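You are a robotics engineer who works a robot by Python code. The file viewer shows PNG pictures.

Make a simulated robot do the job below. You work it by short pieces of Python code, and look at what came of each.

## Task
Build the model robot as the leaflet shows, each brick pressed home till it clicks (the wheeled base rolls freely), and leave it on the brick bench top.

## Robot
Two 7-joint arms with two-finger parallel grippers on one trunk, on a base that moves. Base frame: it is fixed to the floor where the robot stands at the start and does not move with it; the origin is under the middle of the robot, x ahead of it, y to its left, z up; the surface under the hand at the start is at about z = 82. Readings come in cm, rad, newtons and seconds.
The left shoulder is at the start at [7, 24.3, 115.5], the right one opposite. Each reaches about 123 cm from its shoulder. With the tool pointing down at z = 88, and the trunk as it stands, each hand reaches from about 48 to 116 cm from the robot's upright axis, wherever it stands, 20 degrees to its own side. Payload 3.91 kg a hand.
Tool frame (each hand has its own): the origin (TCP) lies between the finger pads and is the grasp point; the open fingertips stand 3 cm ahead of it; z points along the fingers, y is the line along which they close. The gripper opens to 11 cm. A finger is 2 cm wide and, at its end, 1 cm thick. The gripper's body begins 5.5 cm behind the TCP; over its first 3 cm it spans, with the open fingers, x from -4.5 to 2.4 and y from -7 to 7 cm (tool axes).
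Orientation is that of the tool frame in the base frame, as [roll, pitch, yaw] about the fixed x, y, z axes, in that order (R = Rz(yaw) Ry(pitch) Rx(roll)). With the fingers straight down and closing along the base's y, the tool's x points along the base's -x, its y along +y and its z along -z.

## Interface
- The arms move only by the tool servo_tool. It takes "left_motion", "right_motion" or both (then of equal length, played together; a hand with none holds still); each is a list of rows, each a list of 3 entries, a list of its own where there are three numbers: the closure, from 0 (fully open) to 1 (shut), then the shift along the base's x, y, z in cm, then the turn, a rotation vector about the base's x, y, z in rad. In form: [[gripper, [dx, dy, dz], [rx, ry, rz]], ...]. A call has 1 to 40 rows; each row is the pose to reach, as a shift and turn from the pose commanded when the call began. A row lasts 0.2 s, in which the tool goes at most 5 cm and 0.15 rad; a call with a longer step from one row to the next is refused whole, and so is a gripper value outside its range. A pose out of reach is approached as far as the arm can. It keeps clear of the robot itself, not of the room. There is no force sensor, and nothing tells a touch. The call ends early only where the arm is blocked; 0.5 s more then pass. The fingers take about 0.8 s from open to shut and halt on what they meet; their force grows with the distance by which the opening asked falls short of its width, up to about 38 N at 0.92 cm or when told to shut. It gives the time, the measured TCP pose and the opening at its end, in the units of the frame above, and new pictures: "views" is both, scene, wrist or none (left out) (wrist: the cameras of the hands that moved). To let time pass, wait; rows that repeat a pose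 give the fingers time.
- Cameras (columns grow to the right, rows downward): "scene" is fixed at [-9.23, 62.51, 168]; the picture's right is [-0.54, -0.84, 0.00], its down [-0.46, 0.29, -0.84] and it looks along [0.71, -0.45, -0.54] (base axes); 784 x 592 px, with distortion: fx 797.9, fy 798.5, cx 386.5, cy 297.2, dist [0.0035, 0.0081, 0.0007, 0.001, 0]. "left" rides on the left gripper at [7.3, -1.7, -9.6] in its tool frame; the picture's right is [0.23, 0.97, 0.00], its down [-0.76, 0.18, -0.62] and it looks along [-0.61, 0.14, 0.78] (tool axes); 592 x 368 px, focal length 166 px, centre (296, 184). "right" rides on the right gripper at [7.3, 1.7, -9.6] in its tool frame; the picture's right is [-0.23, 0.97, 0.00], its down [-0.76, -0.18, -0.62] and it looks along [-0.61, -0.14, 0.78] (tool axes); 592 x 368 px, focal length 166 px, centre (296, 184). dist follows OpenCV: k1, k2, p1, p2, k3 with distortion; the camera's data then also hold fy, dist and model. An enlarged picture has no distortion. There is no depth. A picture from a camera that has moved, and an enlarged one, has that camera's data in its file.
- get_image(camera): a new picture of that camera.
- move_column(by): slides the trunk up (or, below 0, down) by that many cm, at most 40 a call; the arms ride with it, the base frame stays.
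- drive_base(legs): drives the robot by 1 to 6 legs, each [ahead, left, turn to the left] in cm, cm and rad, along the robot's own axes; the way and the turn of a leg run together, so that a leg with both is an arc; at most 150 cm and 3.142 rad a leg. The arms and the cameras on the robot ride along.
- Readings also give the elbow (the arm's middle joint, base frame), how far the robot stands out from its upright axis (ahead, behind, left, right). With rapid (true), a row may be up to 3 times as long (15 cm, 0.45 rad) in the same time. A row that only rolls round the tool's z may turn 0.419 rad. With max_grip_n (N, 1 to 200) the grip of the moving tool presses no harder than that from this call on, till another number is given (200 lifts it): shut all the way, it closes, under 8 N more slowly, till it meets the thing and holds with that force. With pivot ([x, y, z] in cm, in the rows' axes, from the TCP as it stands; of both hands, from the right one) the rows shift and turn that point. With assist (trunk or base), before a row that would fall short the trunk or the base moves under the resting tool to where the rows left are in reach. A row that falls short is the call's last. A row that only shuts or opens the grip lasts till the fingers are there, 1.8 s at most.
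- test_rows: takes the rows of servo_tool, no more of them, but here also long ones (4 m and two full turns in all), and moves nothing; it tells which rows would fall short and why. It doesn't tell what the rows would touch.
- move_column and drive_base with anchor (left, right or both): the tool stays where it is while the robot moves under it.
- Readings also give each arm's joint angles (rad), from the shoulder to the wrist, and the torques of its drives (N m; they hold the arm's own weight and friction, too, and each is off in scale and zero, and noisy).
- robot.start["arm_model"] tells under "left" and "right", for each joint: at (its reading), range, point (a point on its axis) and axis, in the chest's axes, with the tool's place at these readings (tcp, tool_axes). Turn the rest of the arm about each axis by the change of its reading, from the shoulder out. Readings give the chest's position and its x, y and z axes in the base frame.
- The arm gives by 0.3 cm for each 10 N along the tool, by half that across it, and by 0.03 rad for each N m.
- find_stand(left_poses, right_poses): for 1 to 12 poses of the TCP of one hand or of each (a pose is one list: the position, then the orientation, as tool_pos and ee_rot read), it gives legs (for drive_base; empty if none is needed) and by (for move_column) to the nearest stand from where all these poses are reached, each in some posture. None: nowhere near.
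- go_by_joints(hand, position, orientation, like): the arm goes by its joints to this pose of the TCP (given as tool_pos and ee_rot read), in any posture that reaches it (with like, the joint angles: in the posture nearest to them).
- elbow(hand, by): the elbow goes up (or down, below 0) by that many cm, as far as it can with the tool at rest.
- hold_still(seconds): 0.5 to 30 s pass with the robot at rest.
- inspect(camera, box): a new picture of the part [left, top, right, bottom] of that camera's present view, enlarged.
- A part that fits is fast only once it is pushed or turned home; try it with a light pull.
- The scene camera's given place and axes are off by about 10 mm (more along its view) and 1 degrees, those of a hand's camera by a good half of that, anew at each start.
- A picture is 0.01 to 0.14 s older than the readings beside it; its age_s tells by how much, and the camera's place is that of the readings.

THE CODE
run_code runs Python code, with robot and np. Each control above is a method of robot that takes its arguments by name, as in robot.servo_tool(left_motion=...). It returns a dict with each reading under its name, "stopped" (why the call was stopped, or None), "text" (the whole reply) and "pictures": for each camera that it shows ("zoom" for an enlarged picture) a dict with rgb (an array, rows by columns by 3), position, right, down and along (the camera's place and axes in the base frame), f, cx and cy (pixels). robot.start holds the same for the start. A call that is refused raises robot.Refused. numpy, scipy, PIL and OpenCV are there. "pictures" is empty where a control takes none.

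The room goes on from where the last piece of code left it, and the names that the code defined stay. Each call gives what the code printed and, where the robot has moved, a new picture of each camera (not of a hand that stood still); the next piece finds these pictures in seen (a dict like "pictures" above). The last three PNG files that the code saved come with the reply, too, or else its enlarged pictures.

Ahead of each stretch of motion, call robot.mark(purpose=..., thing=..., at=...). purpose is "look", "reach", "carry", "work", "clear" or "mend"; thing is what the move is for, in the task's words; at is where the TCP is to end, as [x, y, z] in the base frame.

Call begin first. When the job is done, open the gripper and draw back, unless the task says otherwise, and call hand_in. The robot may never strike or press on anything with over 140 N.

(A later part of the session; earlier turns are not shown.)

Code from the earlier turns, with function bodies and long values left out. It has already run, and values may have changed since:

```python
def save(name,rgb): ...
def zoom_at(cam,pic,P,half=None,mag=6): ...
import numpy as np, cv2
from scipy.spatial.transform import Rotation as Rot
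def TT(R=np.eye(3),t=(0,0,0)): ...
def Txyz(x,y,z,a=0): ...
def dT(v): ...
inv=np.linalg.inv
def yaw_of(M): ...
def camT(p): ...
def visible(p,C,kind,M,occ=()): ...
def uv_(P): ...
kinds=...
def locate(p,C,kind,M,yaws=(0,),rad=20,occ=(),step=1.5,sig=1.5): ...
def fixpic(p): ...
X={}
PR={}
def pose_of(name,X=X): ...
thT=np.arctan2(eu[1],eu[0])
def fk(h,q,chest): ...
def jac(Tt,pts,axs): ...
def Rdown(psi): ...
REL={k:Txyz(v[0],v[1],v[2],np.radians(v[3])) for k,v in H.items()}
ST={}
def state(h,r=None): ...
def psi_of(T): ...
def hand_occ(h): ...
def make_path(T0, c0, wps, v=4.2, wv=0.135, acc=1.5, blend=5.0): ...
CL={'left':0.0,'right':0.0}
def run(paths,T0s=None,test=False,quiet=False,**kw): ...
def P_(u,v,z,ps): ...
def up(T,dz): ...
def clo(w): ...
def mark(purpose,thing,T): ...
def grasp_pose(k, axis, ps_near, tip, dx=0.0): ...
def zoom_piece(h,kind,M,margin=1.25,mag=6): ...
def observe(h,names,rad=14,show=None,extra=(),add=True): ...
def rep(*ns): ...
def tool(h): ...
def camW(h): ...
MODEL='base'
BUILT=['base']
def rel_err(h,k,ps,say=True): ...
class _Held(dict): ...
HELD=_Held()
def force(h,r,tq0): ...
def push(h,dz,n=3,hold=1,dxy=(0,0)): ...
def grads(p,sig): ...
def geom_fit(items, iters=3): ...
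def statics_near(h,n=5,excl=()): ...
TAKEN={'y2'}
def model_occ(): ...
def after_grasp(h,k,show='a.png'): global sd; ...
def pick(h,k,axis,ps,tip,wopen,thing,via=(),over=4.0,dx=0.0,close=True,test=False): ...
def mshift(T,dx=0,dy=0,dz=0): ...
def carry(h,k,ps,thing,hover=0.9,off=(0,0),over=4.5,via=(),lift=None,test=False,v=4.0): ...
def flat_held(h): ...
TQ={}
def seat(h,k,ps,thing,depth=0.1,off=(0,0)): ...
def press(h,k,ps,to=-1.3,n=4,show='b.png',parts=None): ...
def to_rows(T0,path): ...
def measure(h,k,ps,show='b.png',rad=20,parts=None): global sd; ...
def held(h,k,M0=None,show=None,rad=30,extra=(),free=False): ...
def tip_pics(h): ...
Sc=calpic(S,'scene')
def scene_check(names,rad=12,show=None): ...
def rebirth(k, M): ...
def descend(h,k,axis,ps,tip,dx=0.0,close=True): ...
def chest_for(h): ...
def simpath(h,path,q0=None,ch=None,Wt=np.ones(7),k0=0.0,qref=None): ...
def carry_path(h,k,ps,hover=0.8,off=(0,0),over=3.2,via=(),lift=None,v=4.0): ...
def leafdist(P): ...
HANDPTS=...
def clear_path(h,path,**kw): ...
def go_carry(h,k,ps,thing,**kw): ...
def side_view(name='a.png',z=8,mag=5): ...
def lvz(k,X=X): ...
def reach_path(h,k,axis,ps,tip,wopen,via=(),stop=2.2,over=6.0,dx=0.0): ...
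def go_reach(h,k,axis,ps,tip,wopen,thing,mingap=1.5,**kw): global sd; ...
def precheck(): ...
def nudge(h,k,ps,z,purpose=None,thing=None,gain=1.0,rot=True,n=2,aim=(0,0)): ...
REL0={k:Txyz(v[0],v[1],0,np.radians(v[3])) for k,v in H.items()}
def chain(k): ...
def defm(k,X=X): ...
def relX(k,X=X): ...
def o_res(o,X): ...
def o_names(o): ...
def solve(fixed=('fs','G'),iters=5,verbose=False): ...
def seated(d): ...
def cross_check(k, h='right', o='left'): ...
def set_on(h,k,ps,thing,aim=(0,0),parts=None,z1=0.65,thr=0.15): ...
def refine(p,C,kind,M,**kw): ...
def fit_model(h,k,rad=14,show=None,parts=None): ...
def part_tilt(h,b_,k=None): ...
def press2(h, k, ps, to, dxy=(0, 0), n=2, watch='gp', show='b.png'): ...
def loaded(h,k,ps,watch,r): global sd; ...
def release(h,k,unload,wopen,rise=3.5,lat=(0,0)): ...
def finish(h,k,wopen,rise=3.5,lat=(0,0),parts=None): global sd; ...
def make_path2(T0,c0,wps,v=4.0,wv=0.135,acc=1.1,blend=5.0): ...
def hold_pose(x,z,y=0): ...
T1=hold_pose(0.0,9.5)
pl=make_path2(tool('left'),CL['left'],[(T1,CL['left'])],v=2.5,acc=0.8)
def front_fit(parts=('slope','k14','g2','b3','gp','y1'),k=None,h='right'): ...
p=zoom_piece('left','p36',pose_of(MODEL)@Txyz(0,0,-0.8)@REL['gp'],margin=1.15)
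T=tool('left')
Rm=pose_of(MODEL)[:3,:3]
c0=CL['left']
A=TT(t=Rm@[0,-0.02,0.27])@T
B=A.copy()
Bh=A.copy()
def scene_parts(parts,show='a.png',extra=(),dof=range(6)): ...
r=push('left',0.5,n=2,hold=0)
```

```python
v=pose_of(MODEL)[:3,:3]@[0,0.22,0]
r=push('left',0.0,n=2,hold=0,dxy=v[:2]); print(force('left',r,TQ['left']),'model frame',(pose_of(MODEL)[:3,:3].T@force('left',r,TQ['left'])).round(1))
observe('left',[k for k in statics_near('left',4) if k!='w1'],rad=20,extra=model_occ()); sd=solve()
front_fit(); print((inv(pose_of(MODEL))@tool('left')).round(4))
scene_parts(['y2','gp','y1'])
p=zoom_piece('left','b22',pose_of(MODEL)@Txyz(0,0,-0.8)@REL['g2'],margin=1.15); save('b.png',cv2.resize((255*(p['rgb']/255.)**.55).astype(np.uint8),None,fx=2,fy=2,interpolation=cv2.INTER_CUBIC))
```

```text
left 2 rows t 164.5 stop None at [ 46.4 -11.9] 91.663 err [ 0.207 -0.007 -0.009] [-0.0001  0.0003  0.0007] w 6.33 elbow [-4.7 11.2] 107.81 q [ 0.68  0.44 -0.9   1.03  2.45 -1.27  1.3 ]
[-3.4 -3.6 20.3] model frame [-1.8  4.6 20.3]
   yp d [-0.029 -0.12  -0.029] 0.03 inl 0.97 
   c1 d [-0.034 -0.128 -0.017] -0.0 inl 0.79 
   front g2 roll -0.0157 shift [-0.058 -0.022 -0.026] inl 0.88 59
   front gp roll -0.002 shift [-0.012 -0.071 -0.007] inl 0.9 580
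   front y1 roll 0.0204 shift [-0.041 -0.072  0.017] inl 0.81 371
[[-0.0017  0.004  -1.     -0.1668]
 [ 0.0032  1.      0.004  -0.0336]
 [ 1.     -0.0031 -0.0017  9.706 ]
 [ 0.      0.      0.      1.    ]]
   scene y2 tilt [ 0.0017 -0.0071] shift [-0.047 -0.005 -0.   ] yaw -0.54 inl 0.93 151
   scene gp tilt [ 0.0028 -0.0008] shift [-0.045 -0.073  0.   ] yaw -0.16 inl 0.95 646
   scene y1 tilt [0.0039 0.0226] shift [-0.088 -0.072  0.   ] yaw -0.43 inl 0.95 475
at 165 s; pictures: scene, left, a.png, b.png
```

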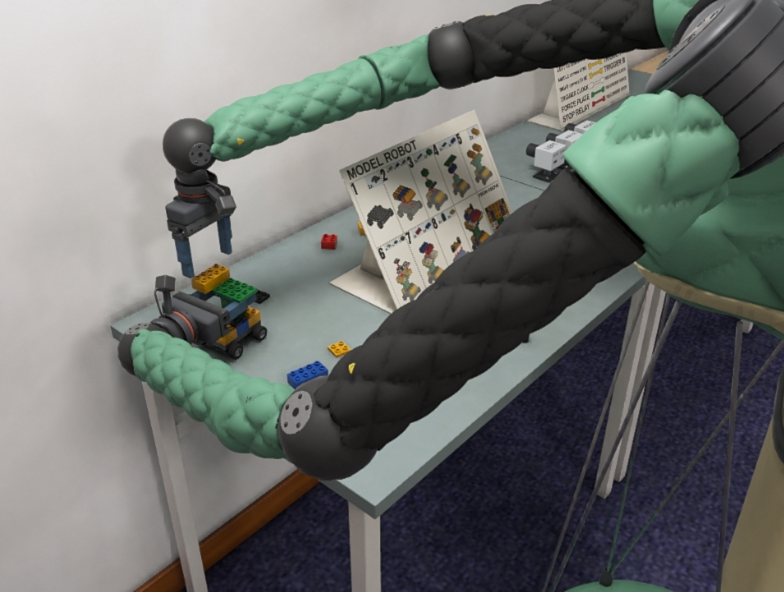

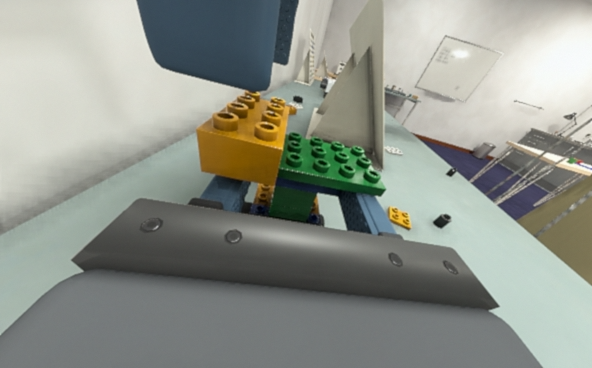

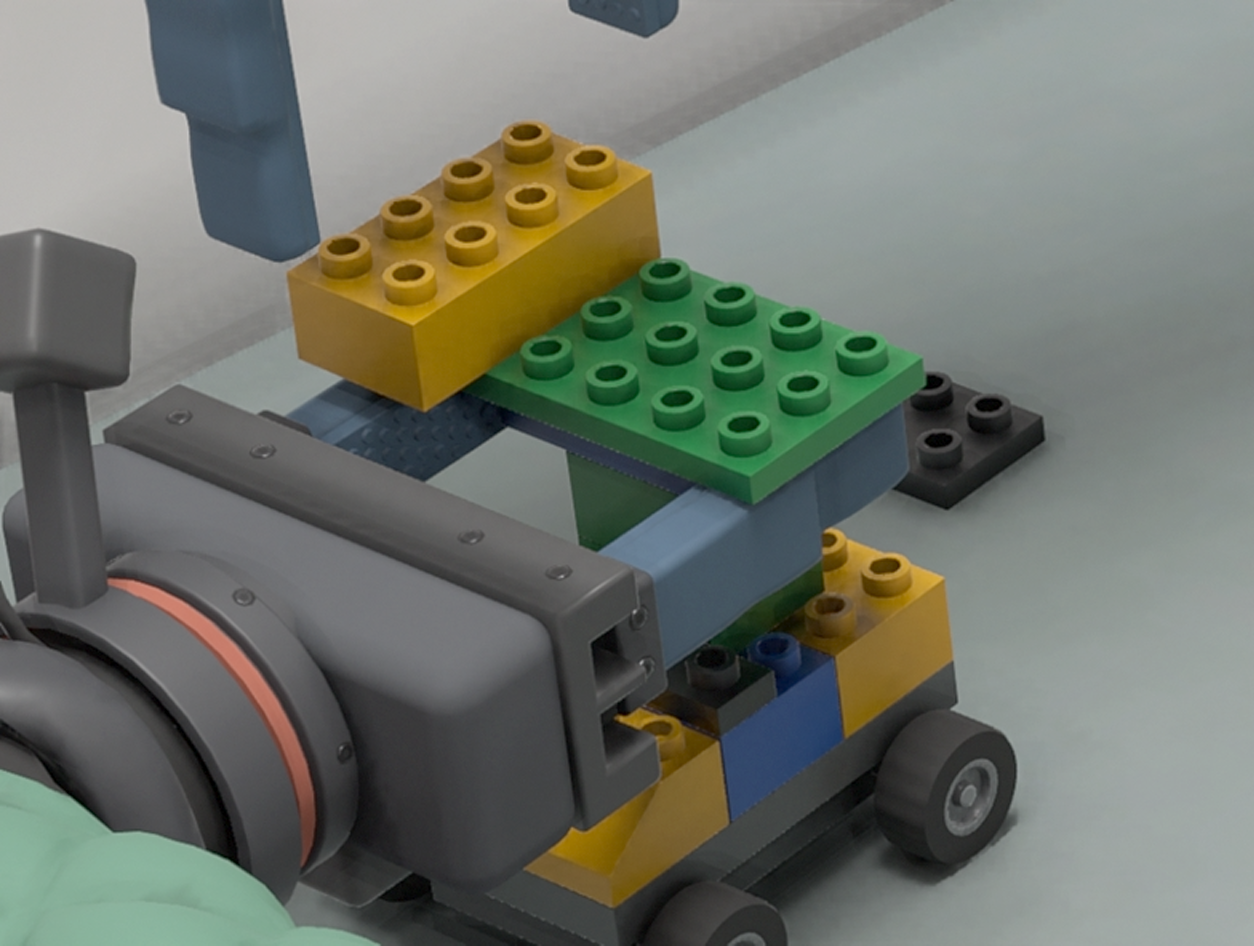

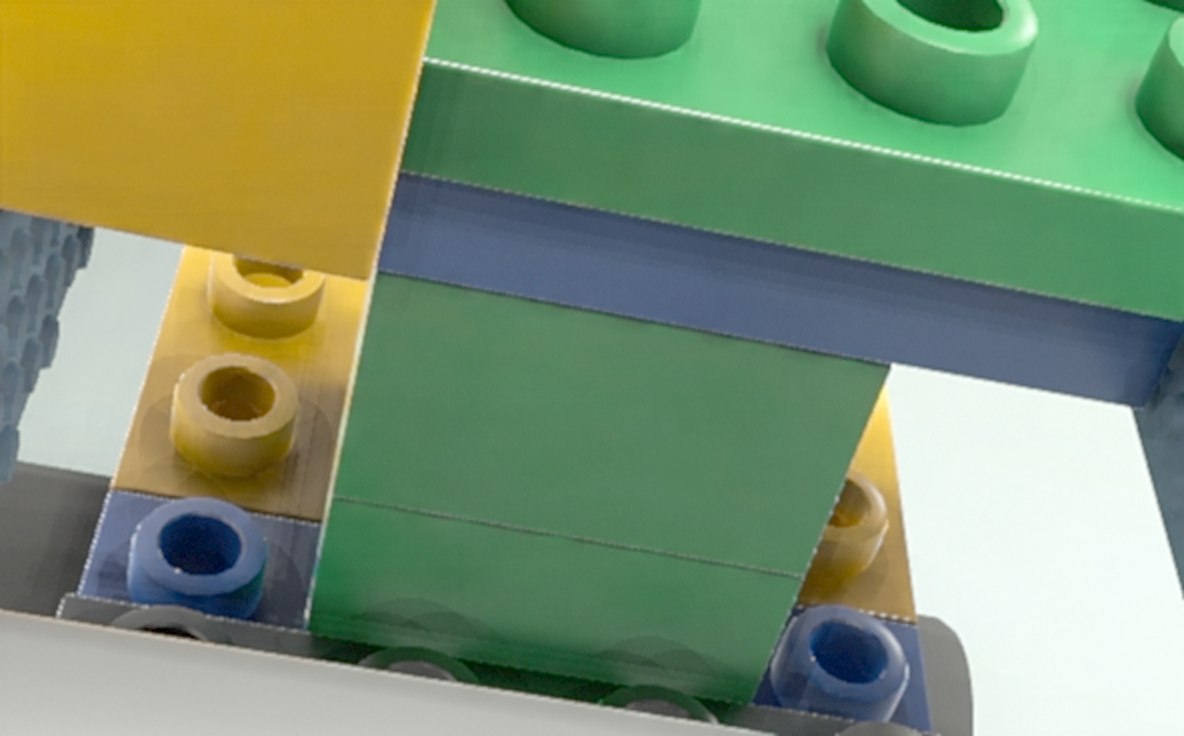

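```python
rl=r
def resync(h,parts,k=None,rad=14):
    # new sighting of the top of the model (the lower parts no longer matter for placing)
    global sd
    st=statics_near(h,4)
    if st: observe(h,st,rad=20,extra=model_occ()+([(kinds[k],tool(h)@HELD[h])] if k else [])+[hand_occ('left' if h=='right' else 'right')]); sd=solve()
    return fit_model(h,k,rad,'b.png',parts)
state('right',r); resync('right',['gp'])
RV=Rdown(-np.pi/2)
def top_pose(x,y,ztip,R=RV): return pose_of(MODEL)@TT(R,(x,y,ztip+3.0))
print((inv(top_pose(-0.8,-4.1,13.9))@tool('right')).round(3))
c=clo(2.2); A=top_pose(-0.8,-4.1,14.7); B=top_pose(-0.8,-4.1,13.9)
pl=make_path2(tool('right'),CL['right'],[(A,c)],v=1.0,acc=0.5)+[(A,c),(B,c),(up(B,-0.35),c),(up(B,-0.7),c)]
TQ['right']=np.array(r['right_joint torques'])
mark('mend','press the yellow arm brick fully home',B)
r=run({'right':pl}); print(force('right',r,TQ['right']),r['left_joint torques'],rl['left_joint torques'])
state('left',r); observe('left',[k for k in statics_near('left',4) if k!='w1'],rad=20,extra=model_occ()); sd=solve()
front_fit(); scene_parts(['y2','gp','y1'])
```

```text
kp d [-0.115 -0.035  0.013] 0.11 inl 0.95 
   red22 d [-0.102 -0.038  0.014] 0.03 inl 0.97 
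   y3 d [-0.087 -0.057  0.007] 0.07 inl 0.99 
   part gp d [-0.061 -0.056  0.012] -0.17 inl 0.81 N 652 
   model moved [-0.062 -0.059] -0.18 now [ 46.4 -11.7]
[[ 1.     0.004  0.001  0.841]
 [-0.004  1.    -0.     0.937]
 [-0.001  0.     1.    -1.685]
 [ 0.     0.     0.     1.   ]]
right 9 rows t 166.8 stop None at [ 50.6 -11.9] 98.831 err [-0.044 -0.043  0.668] [ 0.0034 -0.0071  0.0032] w 2.21 elbow [ 31.2 -58.3] 126.91 q [ 1.22  0.21 -1.52  1.2  -1.9   1.42 -2.03]
[-0.7 -4.2 16.3] [22.21, 15.32, 3.76, 3.56, -3.09, 0.07, -0.04] [22.24, 17.06, 4.34, 0.97, -3.23, 0.77, 0.02]
   yp d [-0.034 -0.132 -0.047] 0.03 inl 0.96 
   c1 d [-0.041 -0.133 -0.028] -0.0 inl 0.75 
   front g2 roll -0.0083 shift [ 0.036  0.046 -0.049] inl 0.9 63
   front gp roll -0.0056 shift [ 0.097 -0.001 -0.022] inl 0.89 581
   front y1 roll -0.0141 shift [ 0.106  0.014 -0.037] inl 0.83 330
   scene y2 tilt [ 0.0011 -0.0053] shift [ 0.09  0.05 -0.  ] yaw -0.26 inl 0.89 150
   scene gp tilt [ 0.003  -0.0037] shift [ 0.092 -0.022 -0.   ] yaw 0.12 inl 0.96 648
   scene y1 tilt [ 0.0027 -0.0071] shift [ 0.11  -0.017 -0.   ] yaw -0.0 inl 0.96 380
at 167 s; pictures: scene, right, left, b.png, a.png
```

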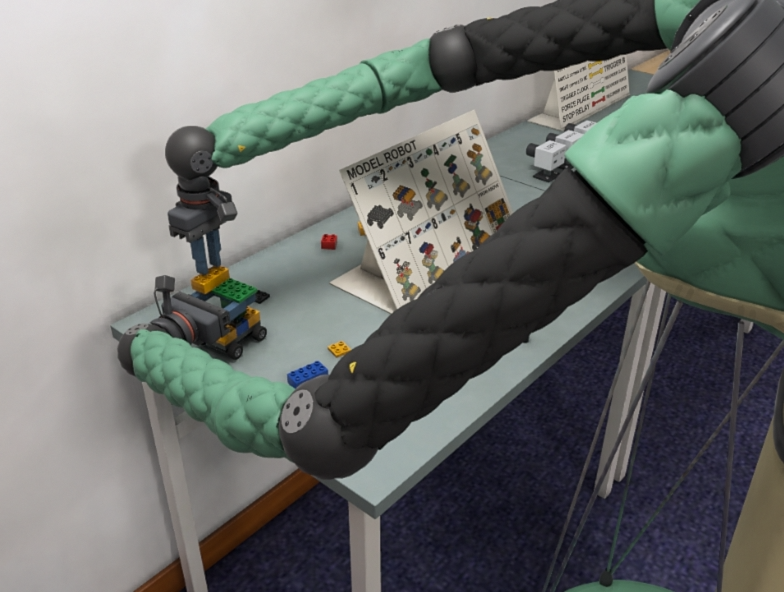

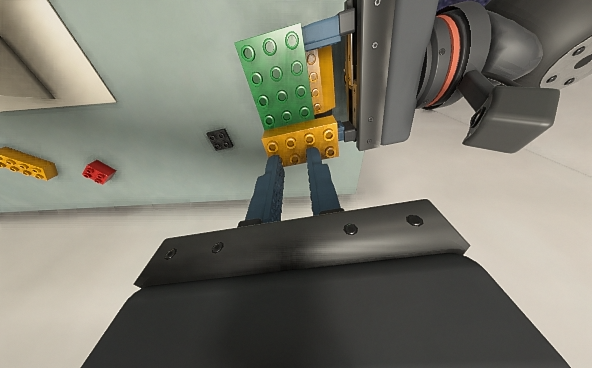

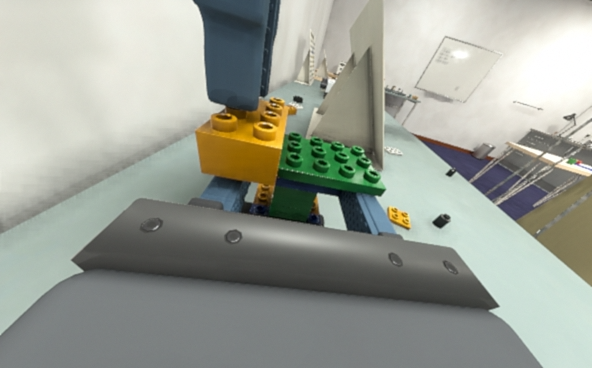

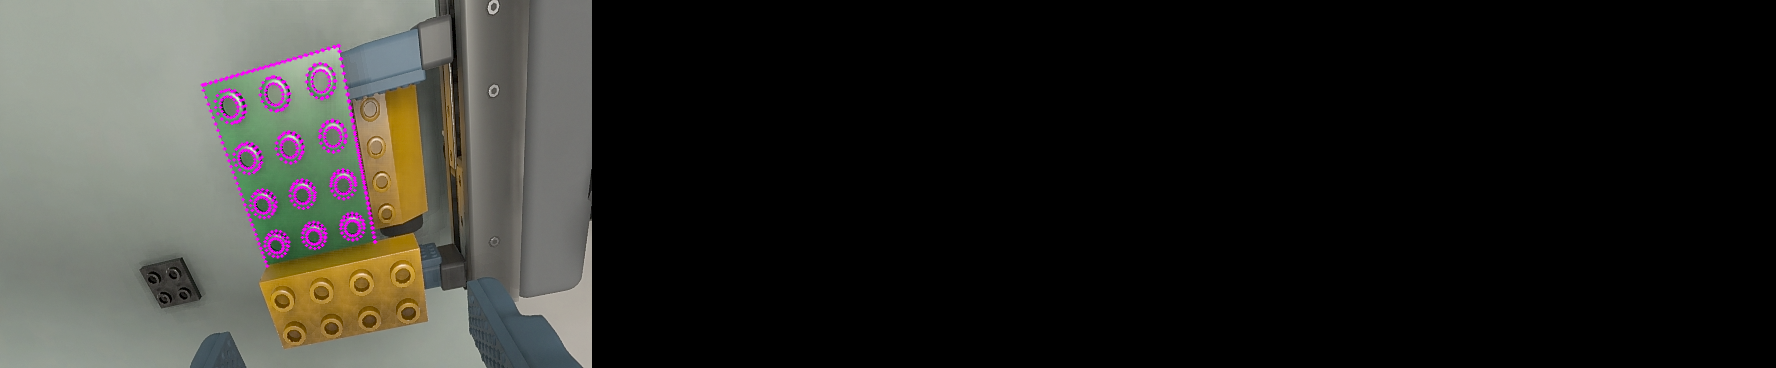

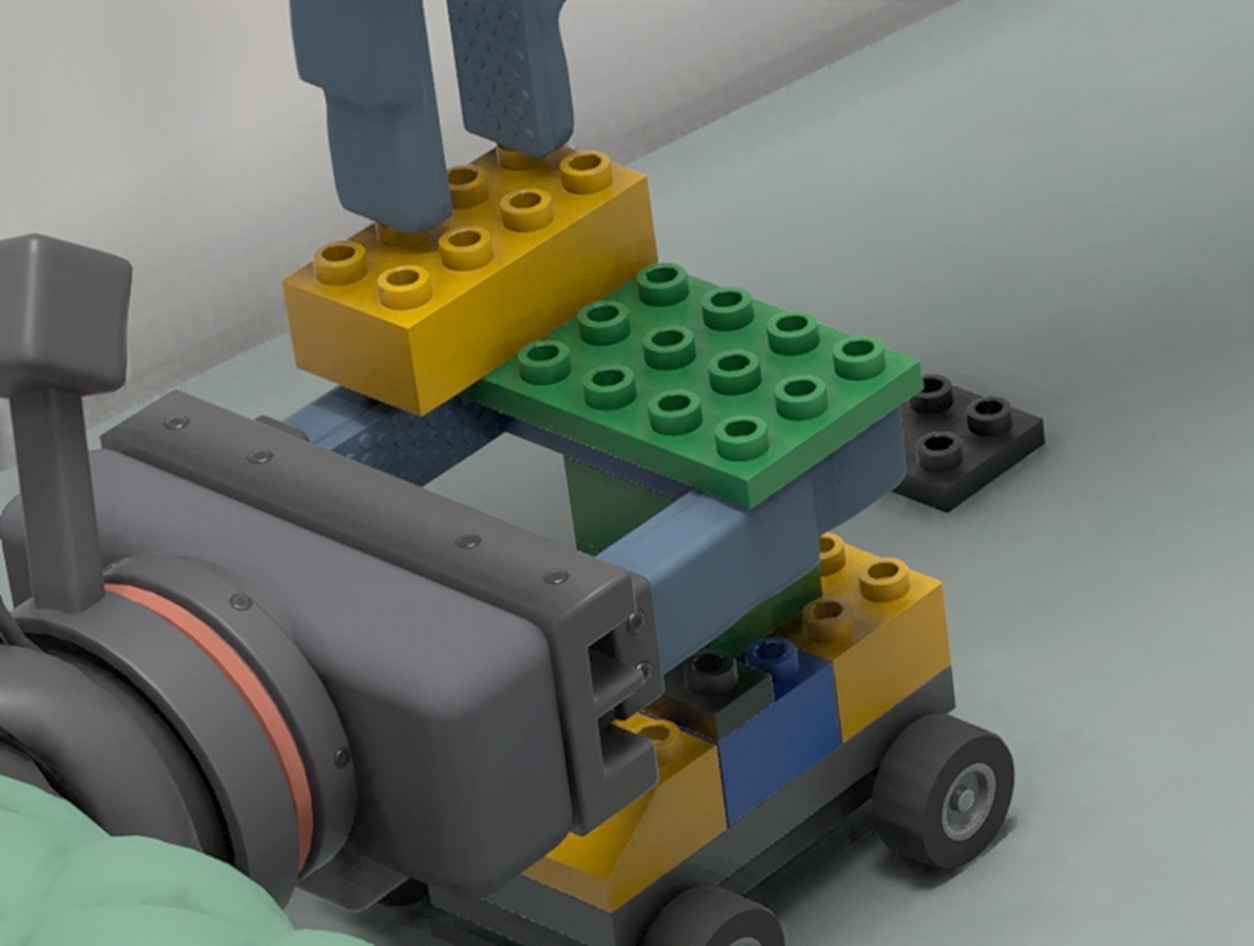

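```python
import inspect as _i
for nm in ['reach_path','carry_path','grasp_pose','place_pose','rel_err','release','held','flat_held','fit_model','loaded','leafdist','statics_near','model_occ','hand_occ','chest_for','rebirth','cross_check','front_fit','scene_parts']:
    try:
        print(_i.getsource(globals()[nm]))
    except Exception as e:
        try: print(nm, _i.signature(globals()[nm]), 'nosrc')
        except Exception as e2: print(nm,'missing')
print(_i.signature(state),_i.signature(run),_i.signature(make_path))
print(ST['right'].keys(), CL, BUILT, TAKEN)
print(np.round(ST['right']['q'],2), np.round(ST['left']['q'],2))
print(uv_(tool('right')[:3,3]),tool('right')[2,3], uv_(tool('left')[:3,3]),tool('left')[2,3])
```

```text
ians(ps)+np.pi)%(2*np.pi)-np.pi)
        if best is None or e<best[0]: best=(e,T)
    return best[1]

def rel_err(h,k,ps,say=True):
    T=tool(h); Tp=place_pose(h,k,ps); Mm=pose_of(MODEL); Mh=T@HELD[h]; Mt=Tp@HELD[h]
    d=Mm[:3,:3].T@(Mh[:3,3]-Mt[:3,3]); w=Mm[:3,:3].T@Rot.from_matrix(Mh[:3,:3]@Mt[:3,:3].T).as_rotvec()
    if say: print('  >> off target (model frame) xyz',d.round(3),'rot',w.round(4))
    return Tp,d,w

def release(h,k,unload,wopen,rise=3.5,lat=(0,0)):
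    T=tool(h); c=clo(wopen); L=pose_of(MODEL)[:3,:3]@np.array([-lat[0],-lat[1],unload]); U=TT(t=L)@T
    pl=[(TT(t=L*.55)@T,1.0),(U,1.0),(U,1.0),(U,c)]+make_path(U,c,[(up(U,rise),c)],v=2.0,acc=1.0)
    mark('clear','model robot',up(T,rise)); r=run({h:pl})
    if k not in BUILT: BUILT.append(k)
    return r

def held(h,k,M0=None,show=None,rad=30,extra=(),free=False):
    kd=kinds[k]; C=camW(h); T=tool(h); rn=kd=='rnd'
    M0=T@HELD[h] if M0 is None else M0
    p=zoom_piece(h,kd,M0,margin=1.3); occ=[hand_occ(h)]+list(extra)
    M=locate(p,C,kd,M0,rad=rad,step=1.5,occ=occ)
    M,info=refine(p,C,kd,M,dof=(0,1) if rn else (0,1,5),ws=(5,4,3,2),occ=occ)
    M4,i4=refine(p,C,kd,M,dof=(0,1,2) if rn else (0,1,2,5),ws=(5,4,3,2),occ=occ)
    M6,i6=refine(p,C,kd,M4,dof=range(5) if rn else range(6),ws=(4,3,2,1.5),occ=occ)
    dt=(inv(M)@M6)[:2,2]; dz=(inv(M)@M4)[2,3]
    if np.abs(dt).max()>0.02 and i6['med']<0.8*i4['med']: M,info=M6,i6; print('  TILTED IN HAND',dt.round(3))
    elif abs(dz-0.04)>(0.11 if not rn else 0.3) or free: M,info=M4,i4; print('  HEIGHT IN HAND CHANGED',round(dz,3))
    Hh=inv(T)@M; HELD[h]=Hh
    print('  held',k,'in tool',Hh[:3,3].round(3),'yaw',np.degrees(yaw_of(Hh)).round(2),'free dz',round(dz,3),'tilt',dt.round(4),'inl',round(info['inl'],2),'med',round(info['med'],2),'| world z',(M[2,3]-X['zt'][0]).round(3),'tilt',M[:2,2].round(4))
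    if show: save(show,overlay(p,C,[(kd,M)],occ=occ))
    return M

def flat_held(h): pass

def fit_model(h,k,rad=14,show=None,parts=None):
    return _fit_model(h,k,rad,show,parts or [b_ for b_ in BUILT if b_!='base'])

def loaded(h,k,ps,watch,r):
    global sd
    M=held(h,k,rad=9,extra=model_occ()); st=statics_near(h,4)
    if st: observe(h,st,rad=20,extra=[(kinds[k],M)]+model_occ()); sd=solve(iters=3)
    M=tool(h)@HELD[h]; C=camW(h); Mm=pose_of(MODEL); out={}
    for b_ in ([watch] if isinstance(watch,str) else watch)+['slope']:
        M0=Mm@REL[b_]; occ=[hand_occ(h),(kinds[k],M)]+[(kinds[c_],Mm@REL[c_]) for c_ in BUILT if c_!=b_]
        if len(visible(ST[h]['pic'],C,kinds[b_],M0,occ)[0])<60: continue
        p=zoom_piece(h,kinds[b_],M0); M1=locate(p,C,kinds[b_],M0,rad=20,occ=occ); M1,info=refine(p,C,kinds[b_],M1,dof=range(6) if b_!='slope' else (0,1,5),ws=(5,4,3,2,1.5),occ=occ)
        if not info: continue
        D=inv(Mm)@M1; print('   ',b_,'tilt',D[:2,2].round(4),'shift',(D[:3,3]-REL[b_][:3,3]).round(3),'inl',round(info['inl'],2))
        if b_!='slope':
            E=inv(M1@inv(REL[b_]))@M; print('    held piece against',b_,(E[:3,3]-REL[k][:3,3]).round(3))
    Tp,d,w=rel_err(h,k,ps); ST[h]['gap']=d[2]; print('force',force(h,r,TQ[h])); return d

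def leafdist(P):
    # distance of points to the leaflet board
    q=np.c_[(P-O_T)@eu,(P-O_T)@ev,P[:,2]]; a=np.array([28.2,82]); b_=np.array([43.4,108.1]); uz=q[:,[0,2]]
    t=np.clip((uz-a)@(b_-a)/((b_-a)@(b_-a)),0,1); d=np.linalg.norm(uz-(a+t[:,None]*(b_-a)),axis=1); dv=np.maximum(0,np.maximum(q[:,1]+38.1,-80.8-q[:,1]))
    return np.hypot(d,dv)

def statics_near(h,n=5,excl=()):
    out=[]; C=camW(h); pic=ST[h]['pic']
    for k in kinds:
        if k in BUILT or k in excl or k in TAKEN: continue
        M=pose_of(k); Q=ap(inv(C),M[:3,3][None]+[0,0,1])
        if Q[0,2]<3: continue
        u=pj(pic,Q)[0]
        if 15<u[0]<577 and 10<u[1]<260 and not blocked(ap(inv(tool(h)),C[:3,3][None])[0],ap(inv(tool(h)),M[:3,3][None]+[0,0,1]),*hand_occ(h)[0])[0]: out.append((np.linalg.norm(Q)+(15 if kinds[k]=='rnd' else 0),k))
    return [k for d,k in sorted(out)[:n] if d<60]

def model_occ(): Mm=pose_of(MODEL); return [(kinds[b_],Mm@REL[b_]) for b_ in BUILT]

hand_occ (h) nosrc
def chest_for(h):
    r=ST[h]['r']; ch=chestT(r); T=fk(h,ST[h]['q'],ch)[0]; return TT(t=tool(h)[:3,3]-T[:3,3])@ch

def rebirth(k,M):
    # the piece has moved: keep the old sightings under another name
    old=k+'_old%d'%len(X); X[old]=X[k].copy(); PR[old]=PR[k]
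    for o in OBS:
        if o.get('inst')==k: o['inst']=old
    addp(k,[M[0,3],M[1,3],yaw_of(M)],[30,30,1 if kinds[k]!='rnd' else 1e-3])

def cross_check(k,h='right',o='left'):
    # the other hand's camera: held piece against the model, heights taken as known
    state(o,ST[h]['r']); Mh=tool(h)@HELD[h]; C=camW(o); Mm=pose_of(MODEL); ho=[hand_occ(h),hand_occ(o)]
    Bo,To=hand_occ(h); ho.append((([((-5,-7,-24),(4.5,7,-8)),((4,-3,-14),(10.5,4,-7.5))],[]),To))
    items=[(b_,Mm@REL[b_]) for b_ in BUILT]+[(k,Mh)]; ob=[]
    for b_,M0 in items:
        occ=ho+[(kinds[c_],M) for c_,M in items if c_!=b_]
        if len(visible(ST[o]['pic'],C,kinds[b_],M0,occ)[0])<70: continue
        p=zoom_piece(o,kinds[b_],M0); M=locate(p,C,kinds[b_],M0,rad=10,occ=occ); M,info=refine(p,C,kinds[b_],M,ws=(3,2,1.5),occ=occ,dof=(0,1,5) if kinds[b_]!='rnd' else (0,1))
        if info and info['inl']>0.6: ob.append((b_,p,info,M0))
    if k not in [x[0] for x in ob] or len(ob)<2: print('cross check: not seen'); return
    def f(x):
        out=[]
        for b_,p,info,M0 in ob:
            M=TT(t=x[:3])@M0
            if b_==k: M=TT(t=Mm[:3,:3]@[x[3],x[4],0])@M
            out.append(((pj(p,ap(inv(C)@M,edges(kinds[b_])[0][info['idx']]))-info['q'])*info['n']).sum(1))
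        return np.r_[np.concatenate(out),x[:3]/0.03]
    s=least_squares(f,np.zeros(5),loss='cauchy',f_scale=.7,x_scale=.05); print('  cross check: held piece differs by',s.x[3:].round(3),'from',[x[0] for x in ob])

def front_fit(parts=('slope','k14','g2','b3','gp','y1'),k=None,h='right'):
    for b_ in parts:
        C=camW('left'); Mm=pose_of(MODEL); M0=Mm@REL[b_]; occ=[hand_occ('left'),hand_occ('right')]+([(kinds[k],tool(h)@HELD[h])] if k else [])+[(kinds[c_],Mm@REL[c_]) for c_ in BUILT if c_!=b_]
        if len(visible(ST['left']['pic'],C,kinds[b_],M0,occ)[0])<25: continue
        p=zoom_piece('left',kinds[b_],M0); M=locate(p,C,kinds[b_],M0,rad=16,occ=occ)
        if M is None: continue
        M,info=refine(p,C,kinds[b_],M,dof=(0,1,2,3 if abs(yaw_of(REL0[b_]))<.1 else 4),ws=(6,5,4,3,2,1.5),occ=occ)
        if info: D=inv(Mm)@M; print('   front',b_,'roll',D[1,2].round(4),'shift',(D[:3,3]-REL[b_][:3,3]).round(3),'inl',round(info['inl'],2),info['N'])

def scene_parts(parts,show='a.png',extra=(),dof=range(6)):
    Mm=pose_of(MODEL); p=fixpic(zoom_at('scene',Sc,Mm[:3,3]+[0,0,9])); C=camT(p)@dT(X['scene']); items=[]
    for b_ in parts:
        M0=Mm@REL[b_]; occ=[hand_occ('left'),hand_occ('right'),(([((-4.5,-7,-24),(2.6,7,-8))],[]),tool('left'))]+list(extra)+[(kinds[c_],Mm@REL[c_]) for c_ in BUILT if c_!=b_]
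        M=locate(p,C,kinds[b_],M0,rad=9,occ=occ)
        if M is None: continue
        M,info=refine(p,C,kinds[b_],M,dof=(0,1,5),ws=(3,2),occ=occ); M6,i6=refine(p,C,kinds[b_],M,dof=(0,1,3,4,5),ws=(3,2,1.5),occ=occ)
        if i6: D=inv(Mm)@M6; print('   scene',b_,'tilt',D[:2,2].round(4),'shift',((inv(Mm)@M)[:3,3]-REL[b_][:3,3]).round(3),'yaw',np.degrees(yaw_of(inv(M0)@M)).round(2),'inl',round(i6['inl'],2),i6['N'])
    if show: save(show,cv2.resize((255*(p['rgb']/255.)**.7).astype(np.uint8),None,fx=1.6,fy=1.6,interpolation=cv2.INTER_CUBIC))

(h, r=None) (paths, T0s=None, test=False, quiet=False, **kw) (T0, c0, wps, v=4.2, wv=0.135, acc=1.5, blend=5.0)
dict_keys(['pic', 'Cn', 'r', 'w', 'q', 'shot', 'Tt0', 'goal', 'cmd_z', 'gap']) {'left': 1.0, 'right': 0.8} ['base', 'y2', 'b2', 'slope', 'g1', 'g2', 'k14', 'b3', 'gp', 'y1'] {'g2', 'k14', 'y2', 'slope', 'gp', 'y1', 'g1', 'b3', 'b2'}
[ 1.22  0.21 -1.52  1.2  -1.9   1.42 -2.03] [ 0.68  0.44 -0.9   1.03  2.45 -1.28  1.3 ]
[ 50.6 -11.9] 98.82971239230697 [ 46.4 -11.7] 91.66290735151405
at 167 s; pictures: none, as the robot has not moved
```

```python
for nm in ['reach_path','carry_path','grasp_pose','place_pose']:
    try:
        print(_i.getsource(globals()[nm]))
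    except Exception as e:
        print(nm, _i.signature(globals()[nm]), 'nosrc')
r=robot.get_image(camera='scene'); 
from PIL import Image
Image.fromarray(r['pictures']['scene']['rgb']).resize((1568,1184),Image.BICUBIC).save('a.png')
print(r['text'][:3000])
```

```text
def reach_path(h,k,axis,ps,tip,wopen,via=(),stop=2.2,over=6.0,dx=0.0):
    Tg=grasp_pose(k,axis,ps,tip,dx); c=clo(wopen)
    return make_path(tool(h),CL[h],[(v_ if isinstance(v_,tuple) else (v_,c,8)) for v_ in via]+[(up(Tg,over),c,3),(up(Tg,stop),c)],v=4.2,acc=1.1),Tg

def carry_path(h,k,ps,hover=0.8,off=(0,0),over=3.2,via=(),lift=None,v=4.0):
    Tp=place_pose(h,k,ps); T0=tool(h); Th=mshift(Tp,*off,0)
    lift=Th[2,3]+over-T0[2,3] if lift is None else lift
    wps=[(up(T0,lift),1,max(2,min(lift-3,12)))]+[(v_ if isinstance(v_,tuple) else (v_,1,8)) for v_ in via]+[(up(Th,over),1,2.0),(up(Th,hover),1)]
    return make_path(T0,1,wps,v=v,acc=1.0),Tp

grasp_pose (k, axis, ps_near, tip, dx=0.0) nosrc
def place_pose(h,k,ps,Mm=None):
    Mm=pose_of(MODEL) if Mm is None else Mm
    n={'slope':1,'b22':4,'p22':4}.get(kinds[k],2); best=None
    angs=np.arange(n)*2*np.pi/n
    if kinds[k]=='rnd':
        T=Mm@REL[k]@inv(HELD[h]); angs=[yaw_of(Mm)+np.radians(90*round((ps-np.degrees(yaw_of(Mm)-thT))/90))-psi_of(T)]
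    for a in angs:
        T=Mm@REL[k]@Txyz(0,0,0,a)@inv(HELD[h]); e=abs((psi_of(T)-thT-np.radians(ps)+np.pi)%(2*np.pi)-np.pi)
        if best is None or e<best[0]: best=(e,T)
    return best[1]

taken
at 167 s; pictures: a.png
```

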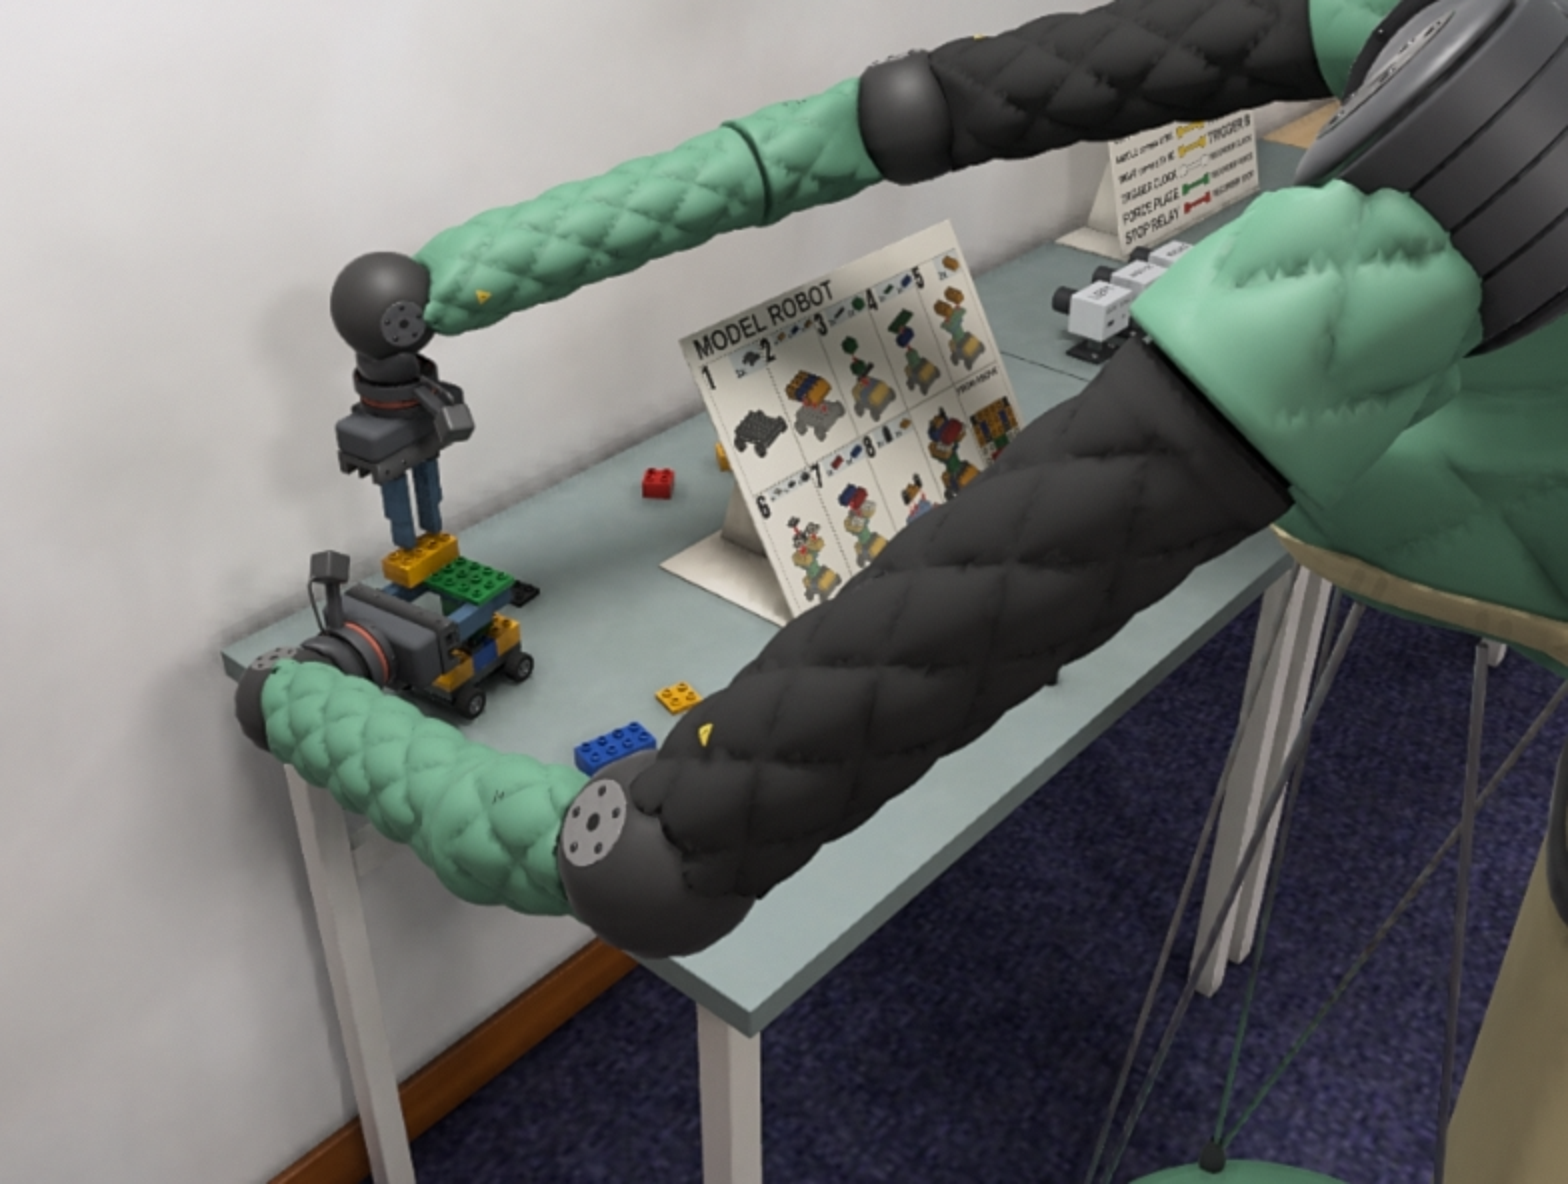

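```python
h='right'
def swivel(h,q,T,zt):
    q=np.array(q,float); ch=chest_for(h)
    for it in range(400):
        Tt,pts,axs=fk(h,q,ch); J=jac(Tt,pts,axs); n=np.linalg.svd(J)[2][-1]
        dz=(fk(h,q+1e-3*n,ch)[1][3][2]-pts[3][2])/1e-3
        if abs(pts[3][2]-zt)<0.1 or abs(dz)<0.8: break
        q=q+n*np.clip((zt-pts[3][2])/dz,-.02,.02)
        for i in range(2):
            Tt,pts,axs=fk(h,q,ch); e=np.r_[(T[:3,3]-Tt[:3,3])/50,Rot.from_matrix(T[:3,:3]@Tt[:3,:3].T).as_rotvec()]; q=q+np.linalg.pinv(jac(Tt,pts,axs))@e
    return q,fk(h,q,ch)[1][3]
print([ (j['range']) for j in robot.start['arm_model']['right']['joints']] if 'joints' in robot.start['arm_model']['right'] else robot.start['arm_model']['right'])
T0=up(tool(h),4.5); q0=simpath(h,[(T0,0.8)]*2)[-1][0]
for zt_ in (None,133,138,143):
    q,e=(q0,fk(h,q0,chest_for(h))[1][3]) if zt_ is None else swivel(h,q0,T0,zt_)
    print('elbow',e.round(0),q.round(2))
    for k,axis,ps,tip in (('y3',0,-36,0.55),('k22',0,-38,0.55),('w2',1,-36,0.13)):
        Tg=grasp_pose(k,axis,ps,tip); 
        pr=make_path(T0,.8,[(P_(54,-30,112,0),.3,10),(up(Tg,22),.3,10),(up(Tg,6),.3,3),(Tg,.3)],v=4.2,acc=1.1)
        print(k,round(np.degrees(psi_of(Tg)-thT)),end=' '); clear_path(h,pr,q0=q)
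print(HANDPTS.min(0),HANDPTS.max(0))
```

```text
{'at': [1.3727, 0.78208, -1.09607, 1.63799, -1.70292, 1.90485, -2.3431], 'range': [[-1.15192, 2.96706], [-0.40143, 2.56563], [-2.56563, 2.56563], [0.03491, 2.51327], [-2.86234, 2.86234], [-2.00713, 2.00713], [-3.00197, 3.00197]], 'point': [[5.84, -15.71, 0.12], [5.84, -24.37, 0.11], [17.15, -35.8, -2.05], [46.14, -60.13, -5.87], [59.32, -51.78, -0.83], [81.48, -28.81, 10.73], [81.59, -28.81, 5.23]], 'axis': [[0.0, -1.0, -0.001], [-0.1869, 0.001, -0.9824], [0.6969, -0.7046, -0.1333], [-0.1502, -0.3252, 0.9336], [0.6528, 0.6766, 0.3407], [-0.7162, 0.6977, -0.0133], [0.0191, 0.0005, -0.9998]], 'slides': [False, False, False, False, False, False, False], 'tcp': [81.84, -28.8, -8.26], 'tool_axes': [[-0.9998, 0.0, -0.0191], [0.0, 1.0, 0.0005], [0.0191, 0.0005, -0.9998]]}
elbow [109. -25. 128.] [ 1.26  0.22 -1.5   1.24 -1.87  1.47 -2.01]
y3 -36 forearm gap -1.4 row 20 end -1.4 | hand gap 2.1 | wall gap 6.2 | elbow z [128. 132. 124.] q end [ 1.    0.86 -1.46  1.41 -1.9   1.19 -1.67]
k22 52 forearm gap 2.4 row 25 end 2.4 | hand gap 4.6 | wall gap 6.2 | elbow z [128. 135. 129.] q end [ 1.01  1.09 -1.54  1.36 -1.74  1.06 -3.47]
w2 -36 forearm gap -2.1 row 23 end -2.1 | hand gap 1.3 | wall gap 7.5 | elbow z [128. 133. 126.] q end [ 0.97  1.   -1.46  1.42 -1.84  1.13 -1.8 ]
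elbow [110. -24. 133.] [ 1.36  0.22 -1.68  1.24 -1.72  1.36 -1.99]
y3 -36 forearm gap 0.5 row 20 end 0.5 | hand gap 2.1 | wall gap 6.2 | elbow z [133. 138. 129.] q end [ 1.16  0.85 -1.72  1.41 -1.78  1.08 -1.64]
k22 52 forearm gap 2.7 row 25 end 2.7 | hand gap 4.6 | wall gap 6.2 | elbow z [133. 139. 132.] q end [ 1.17  1.08 -1.78  1.36 -1.66  0.99 -3.46]
w2 -36 forearm gap -0.8 row 23 end -0.8 | hand gap 1.3 | wall gap 7.5 | elbow z [133. 138. 130.] q end [ 1.14  1.   -1.73  1.42 -1.74  1.03 -1.77]
elbow [110. -23. 138.] [ 1.47  0.2  -1.86  1.24 -1.57  1.25 -1.98]
y3 -36 forearm gap 2.1 row 20 end 2.1 | hand gap 2.1 | wall gap 6.2 | elbow z [138. 144. 133.] q end [ 1.32  0.83 -1.97  1.41 -1.66  0.97 -1.62]
k22 52 forearm gap 3.0 row 25 end 3.0 | hand gap 4.6 | wall gap 6.2 | elbow z [138. 144. 135.] q end [ 1.31  1.06 -2.    1.36 -1.57  0.91 -3.46]
w2 -36 forearm gap 0.5 row 23 end 0.5 | hand gap 1.3 | wall gap 7.5 | elbow z [138. 144. 134.] q end [ 1.31  0.97 -1.99  1.42 -1.64  0.92 -1.75]
elbow [110. -21. 143.] [ 1.58  0.16 -2.04  1.24 -1.41  1.13 -1.99]
y3 -36 forearm gap 3.4 row 20 end 3.4 | hand gap 2.1 | wall gap 6.2 | elbow z [143. 150. 138.] q end [ 1.47  0.76 -2.23  1.4  -1.52  0.84 -1.61]
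k22 52 forearm gap 3.3 row 25 end 3.3 | hand gap 4.6 | wall gap 6.2 | elbow z [143. 149. 138.] q end [ 1.45  1.02 -2.22  1.36 -1.46  0.82 -3.46]
w2 -36 forearm gap 1.7 row 23 end 1.7 | hand gap 1.3 | wall gap 7.5 | elbow z [143. 150. 139.] q end [ 1.47  0.92 -2.26  1.42 -1.51  0.8  -1.75]
[ -6.  -7. -13.] [10.  7.  3.]
at 167 s; pictures: none, as the robot has not moved
```

```python
for zt_ in (143,146,149):
    q,e=swivel(h,q0,T0,zt_)
    print('elbow',e.round(0),q.round(2))
    for k,axis,ps,tip in (('y3',0,-36,0.55),('k22',1,-38,0.55),('w2',1,-36,0.13)):
        Tg=grasp_pose(k,axis,ps,tip); uu,vv=uv_(Tg[:3,3])
        pr=make_path(T0,.8,[(P_(57.5,-34,103,-20),.3,10),(P_(uu+1.5,vv+5,97,-36),.3,6),(up(Tg,6),.3,3),(Tg,.3)],v=4.2,acc=1.1)
        print(k,round(np.degrees(psi_of(Tg)-thT)),end=' '); clear_path(h,pr,q0=q)
for k in ('y3','k22','w2','red22','kp'): print(k,uv_(pose_of(k)[:3,3]),np.degrees(yaw_of(pose_of(k))-thT).round(1), None if k not in sd else sd[k])
```

```text
elbow [110. -21. 143.] [ 1.58  0.16 -2.04  1.24 -1.41  1.13 -1.99]
y3 -36 forearm gap 3.4 row 17 end 3.4 | hand gap 2.8 | wall gap 4.8 | elbow z [143. 145. 138.] q end [ 1.47  0.76 -2.23  1.4  -1.52  0.84 -1.61]
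k22 -38 forearm gap 3.4 row 22 end 3.4 | hand gap 2.3 | wall gap 5.2 | elbow z [143. 145. 139.] q end [ 1.47  1.01 -2.26  1.36 -1.44  0.81 -1.9 ]
w2 -36 forearm gap 1.7 row 20 end 1.7 | hand gap 1.8 | wall gap 5.5 | elbow z [143. 145. 139.] q end [ 1.47  0.92 -2.26  1.42 -1.51  0.8  -1.75]
elbow [109. -20. 146.] [ 1.64  0.12 -2.16  1.24 -1.3   1.05 -2.01]
y3 -36 forearm gap 4.2 row 17 end 4.2 | hand gap 2.8 | wall gap 4.8 | elbow z [146. 149. 141.] q end [ 1.55  0.7  -2.4   1.4  -1.41  0.74 -1.63]
k22 -38 forearm gap 3.6 row 22 end 3.6 | hand gap 2.3 | wall gap 5.2 | elbow z [146. 149. 141.] q end [ 1.56  0.96 -2.42  1.36 -1.34  0.73 -1.92]
w2 -36 forearm gap 2.4 row 20 end 2.4 | hand gap 1.8 | wall gap 5.5 | elbow z [146. 149. 141.] q end [ 1.56  0.86 -2.43  1.42 -1.41  0.72 -1.77]
elbow [108. -18. 149.] [ 1.7   0.07 -2.28  1.24 -1.17  0.97 -2.04]
y3 -36 forearm gap 4.8 row 17 end 4.8 | hand gap 2.8 | wall gap 4.8 | elbow z [149. 152. 144.] q end [ 1.63  0.63 -2.57  1.4  -1.26  0.64 -1.67]
k22 -38 forearm gap 3.9 row 22 end 3.9 | hand gap 2.3 | wall gap 5.2 | elbow z [149. 153. 143.] q end [ 1.64  0.89 -2.59  1.36 -1.21  0.65 -1.96]
w2 -36 forearm gap 3.1 row 20 end 3.1 | hand gap 1.8 | wall gap 5.5 | elbow z [149. 153. 144.] q end [ 1.64  0.78 -2.6   1.42 -1.27  0.62 -1.81]
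y3 [ 55.6 -60.3] 54.4 [0.0172978  0.01566634 0.00092946]
k22 [ 55.  -81.5] 142.0 [0.02509987 0.02694746 0.00479474]
w2 [ 54.3 -72.1] 144.2 [0.0219395  0.02161047 0.00358017]
red22 [ 58.2 -48.8] 35.3 [0.01413139 0.01410433 0.00081668]
kp [ 53.7 -24.5] 8.9 [0.01037222 0.01136242 0.00062875]
at 167 s; pictures: none, as the robot has not moved
```

```python
T=tool(h); mark('clear','model robot',up(T,4.9))
pl=[(up(T,0.45),CL[h]),(up(T,1.1),CL[h])]+make_path(up(T,1.1),CL[h],[(up(T,4.9),0.45)],v=2.2,acc=1.2)
r=run({h:pl})
st=statics_near(h,4); print(st)
if st: observe(h,st,rad=20,extra=model_occ()+[hand_occ('left')]); sd=solve(iters=4)
for b_ in ('y1','gp'): part_tilt(h,b_)
state('left',r); front_fit()
print(r['right_elbow'] if 'right_elbow' in r else [k for k in r])
```

```text
right 6 rows t 168.6 stop None at [ 50.5 -11.8] 103.195 err [-0.106  0.053 -0.535] [-0.0018  0.0057 -0.0055] w 6.04 elbow [ 32.1 -59.2] 128.85 q [ 1.26  0.22 -1.5   1.25 -1.87  1.47 -2.  ]
['kp', 'red22', 'y3']
   kp d [-0.013  0.04   0.103] 0.08 inl 0.94 
   red22 d [-0.012  0.04   0.139] -0.0 inl 0.96 
   y3 d [ 0.022 -0.01   0.114] 0.0 inl 0.98 
   tilt of y1 [ 0.0007 -0.0047] shift [0.018 0.01  0.006] inl 0.96
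   tilt of gp [-0.0122  0.0214] shift [ 0.046 -0.015  0.089] inl 0.82
   front g2 roll -0.0086 shift [-0.046  0.075 -0.041] inl 0.85 61
   front gp roll -0.0041 shift [ 0.004  0.034 -0.024] inl 0.92 581
   front y1 roll -0.0099 shift [ 0.012  0.045 -0.023] inl 0.85 445
[108.43, -26.08, 128.85]
at 169 s; pictures: scene, right, left, 783_zoom.png, 784_zoom.png, 785_zoom.png
```

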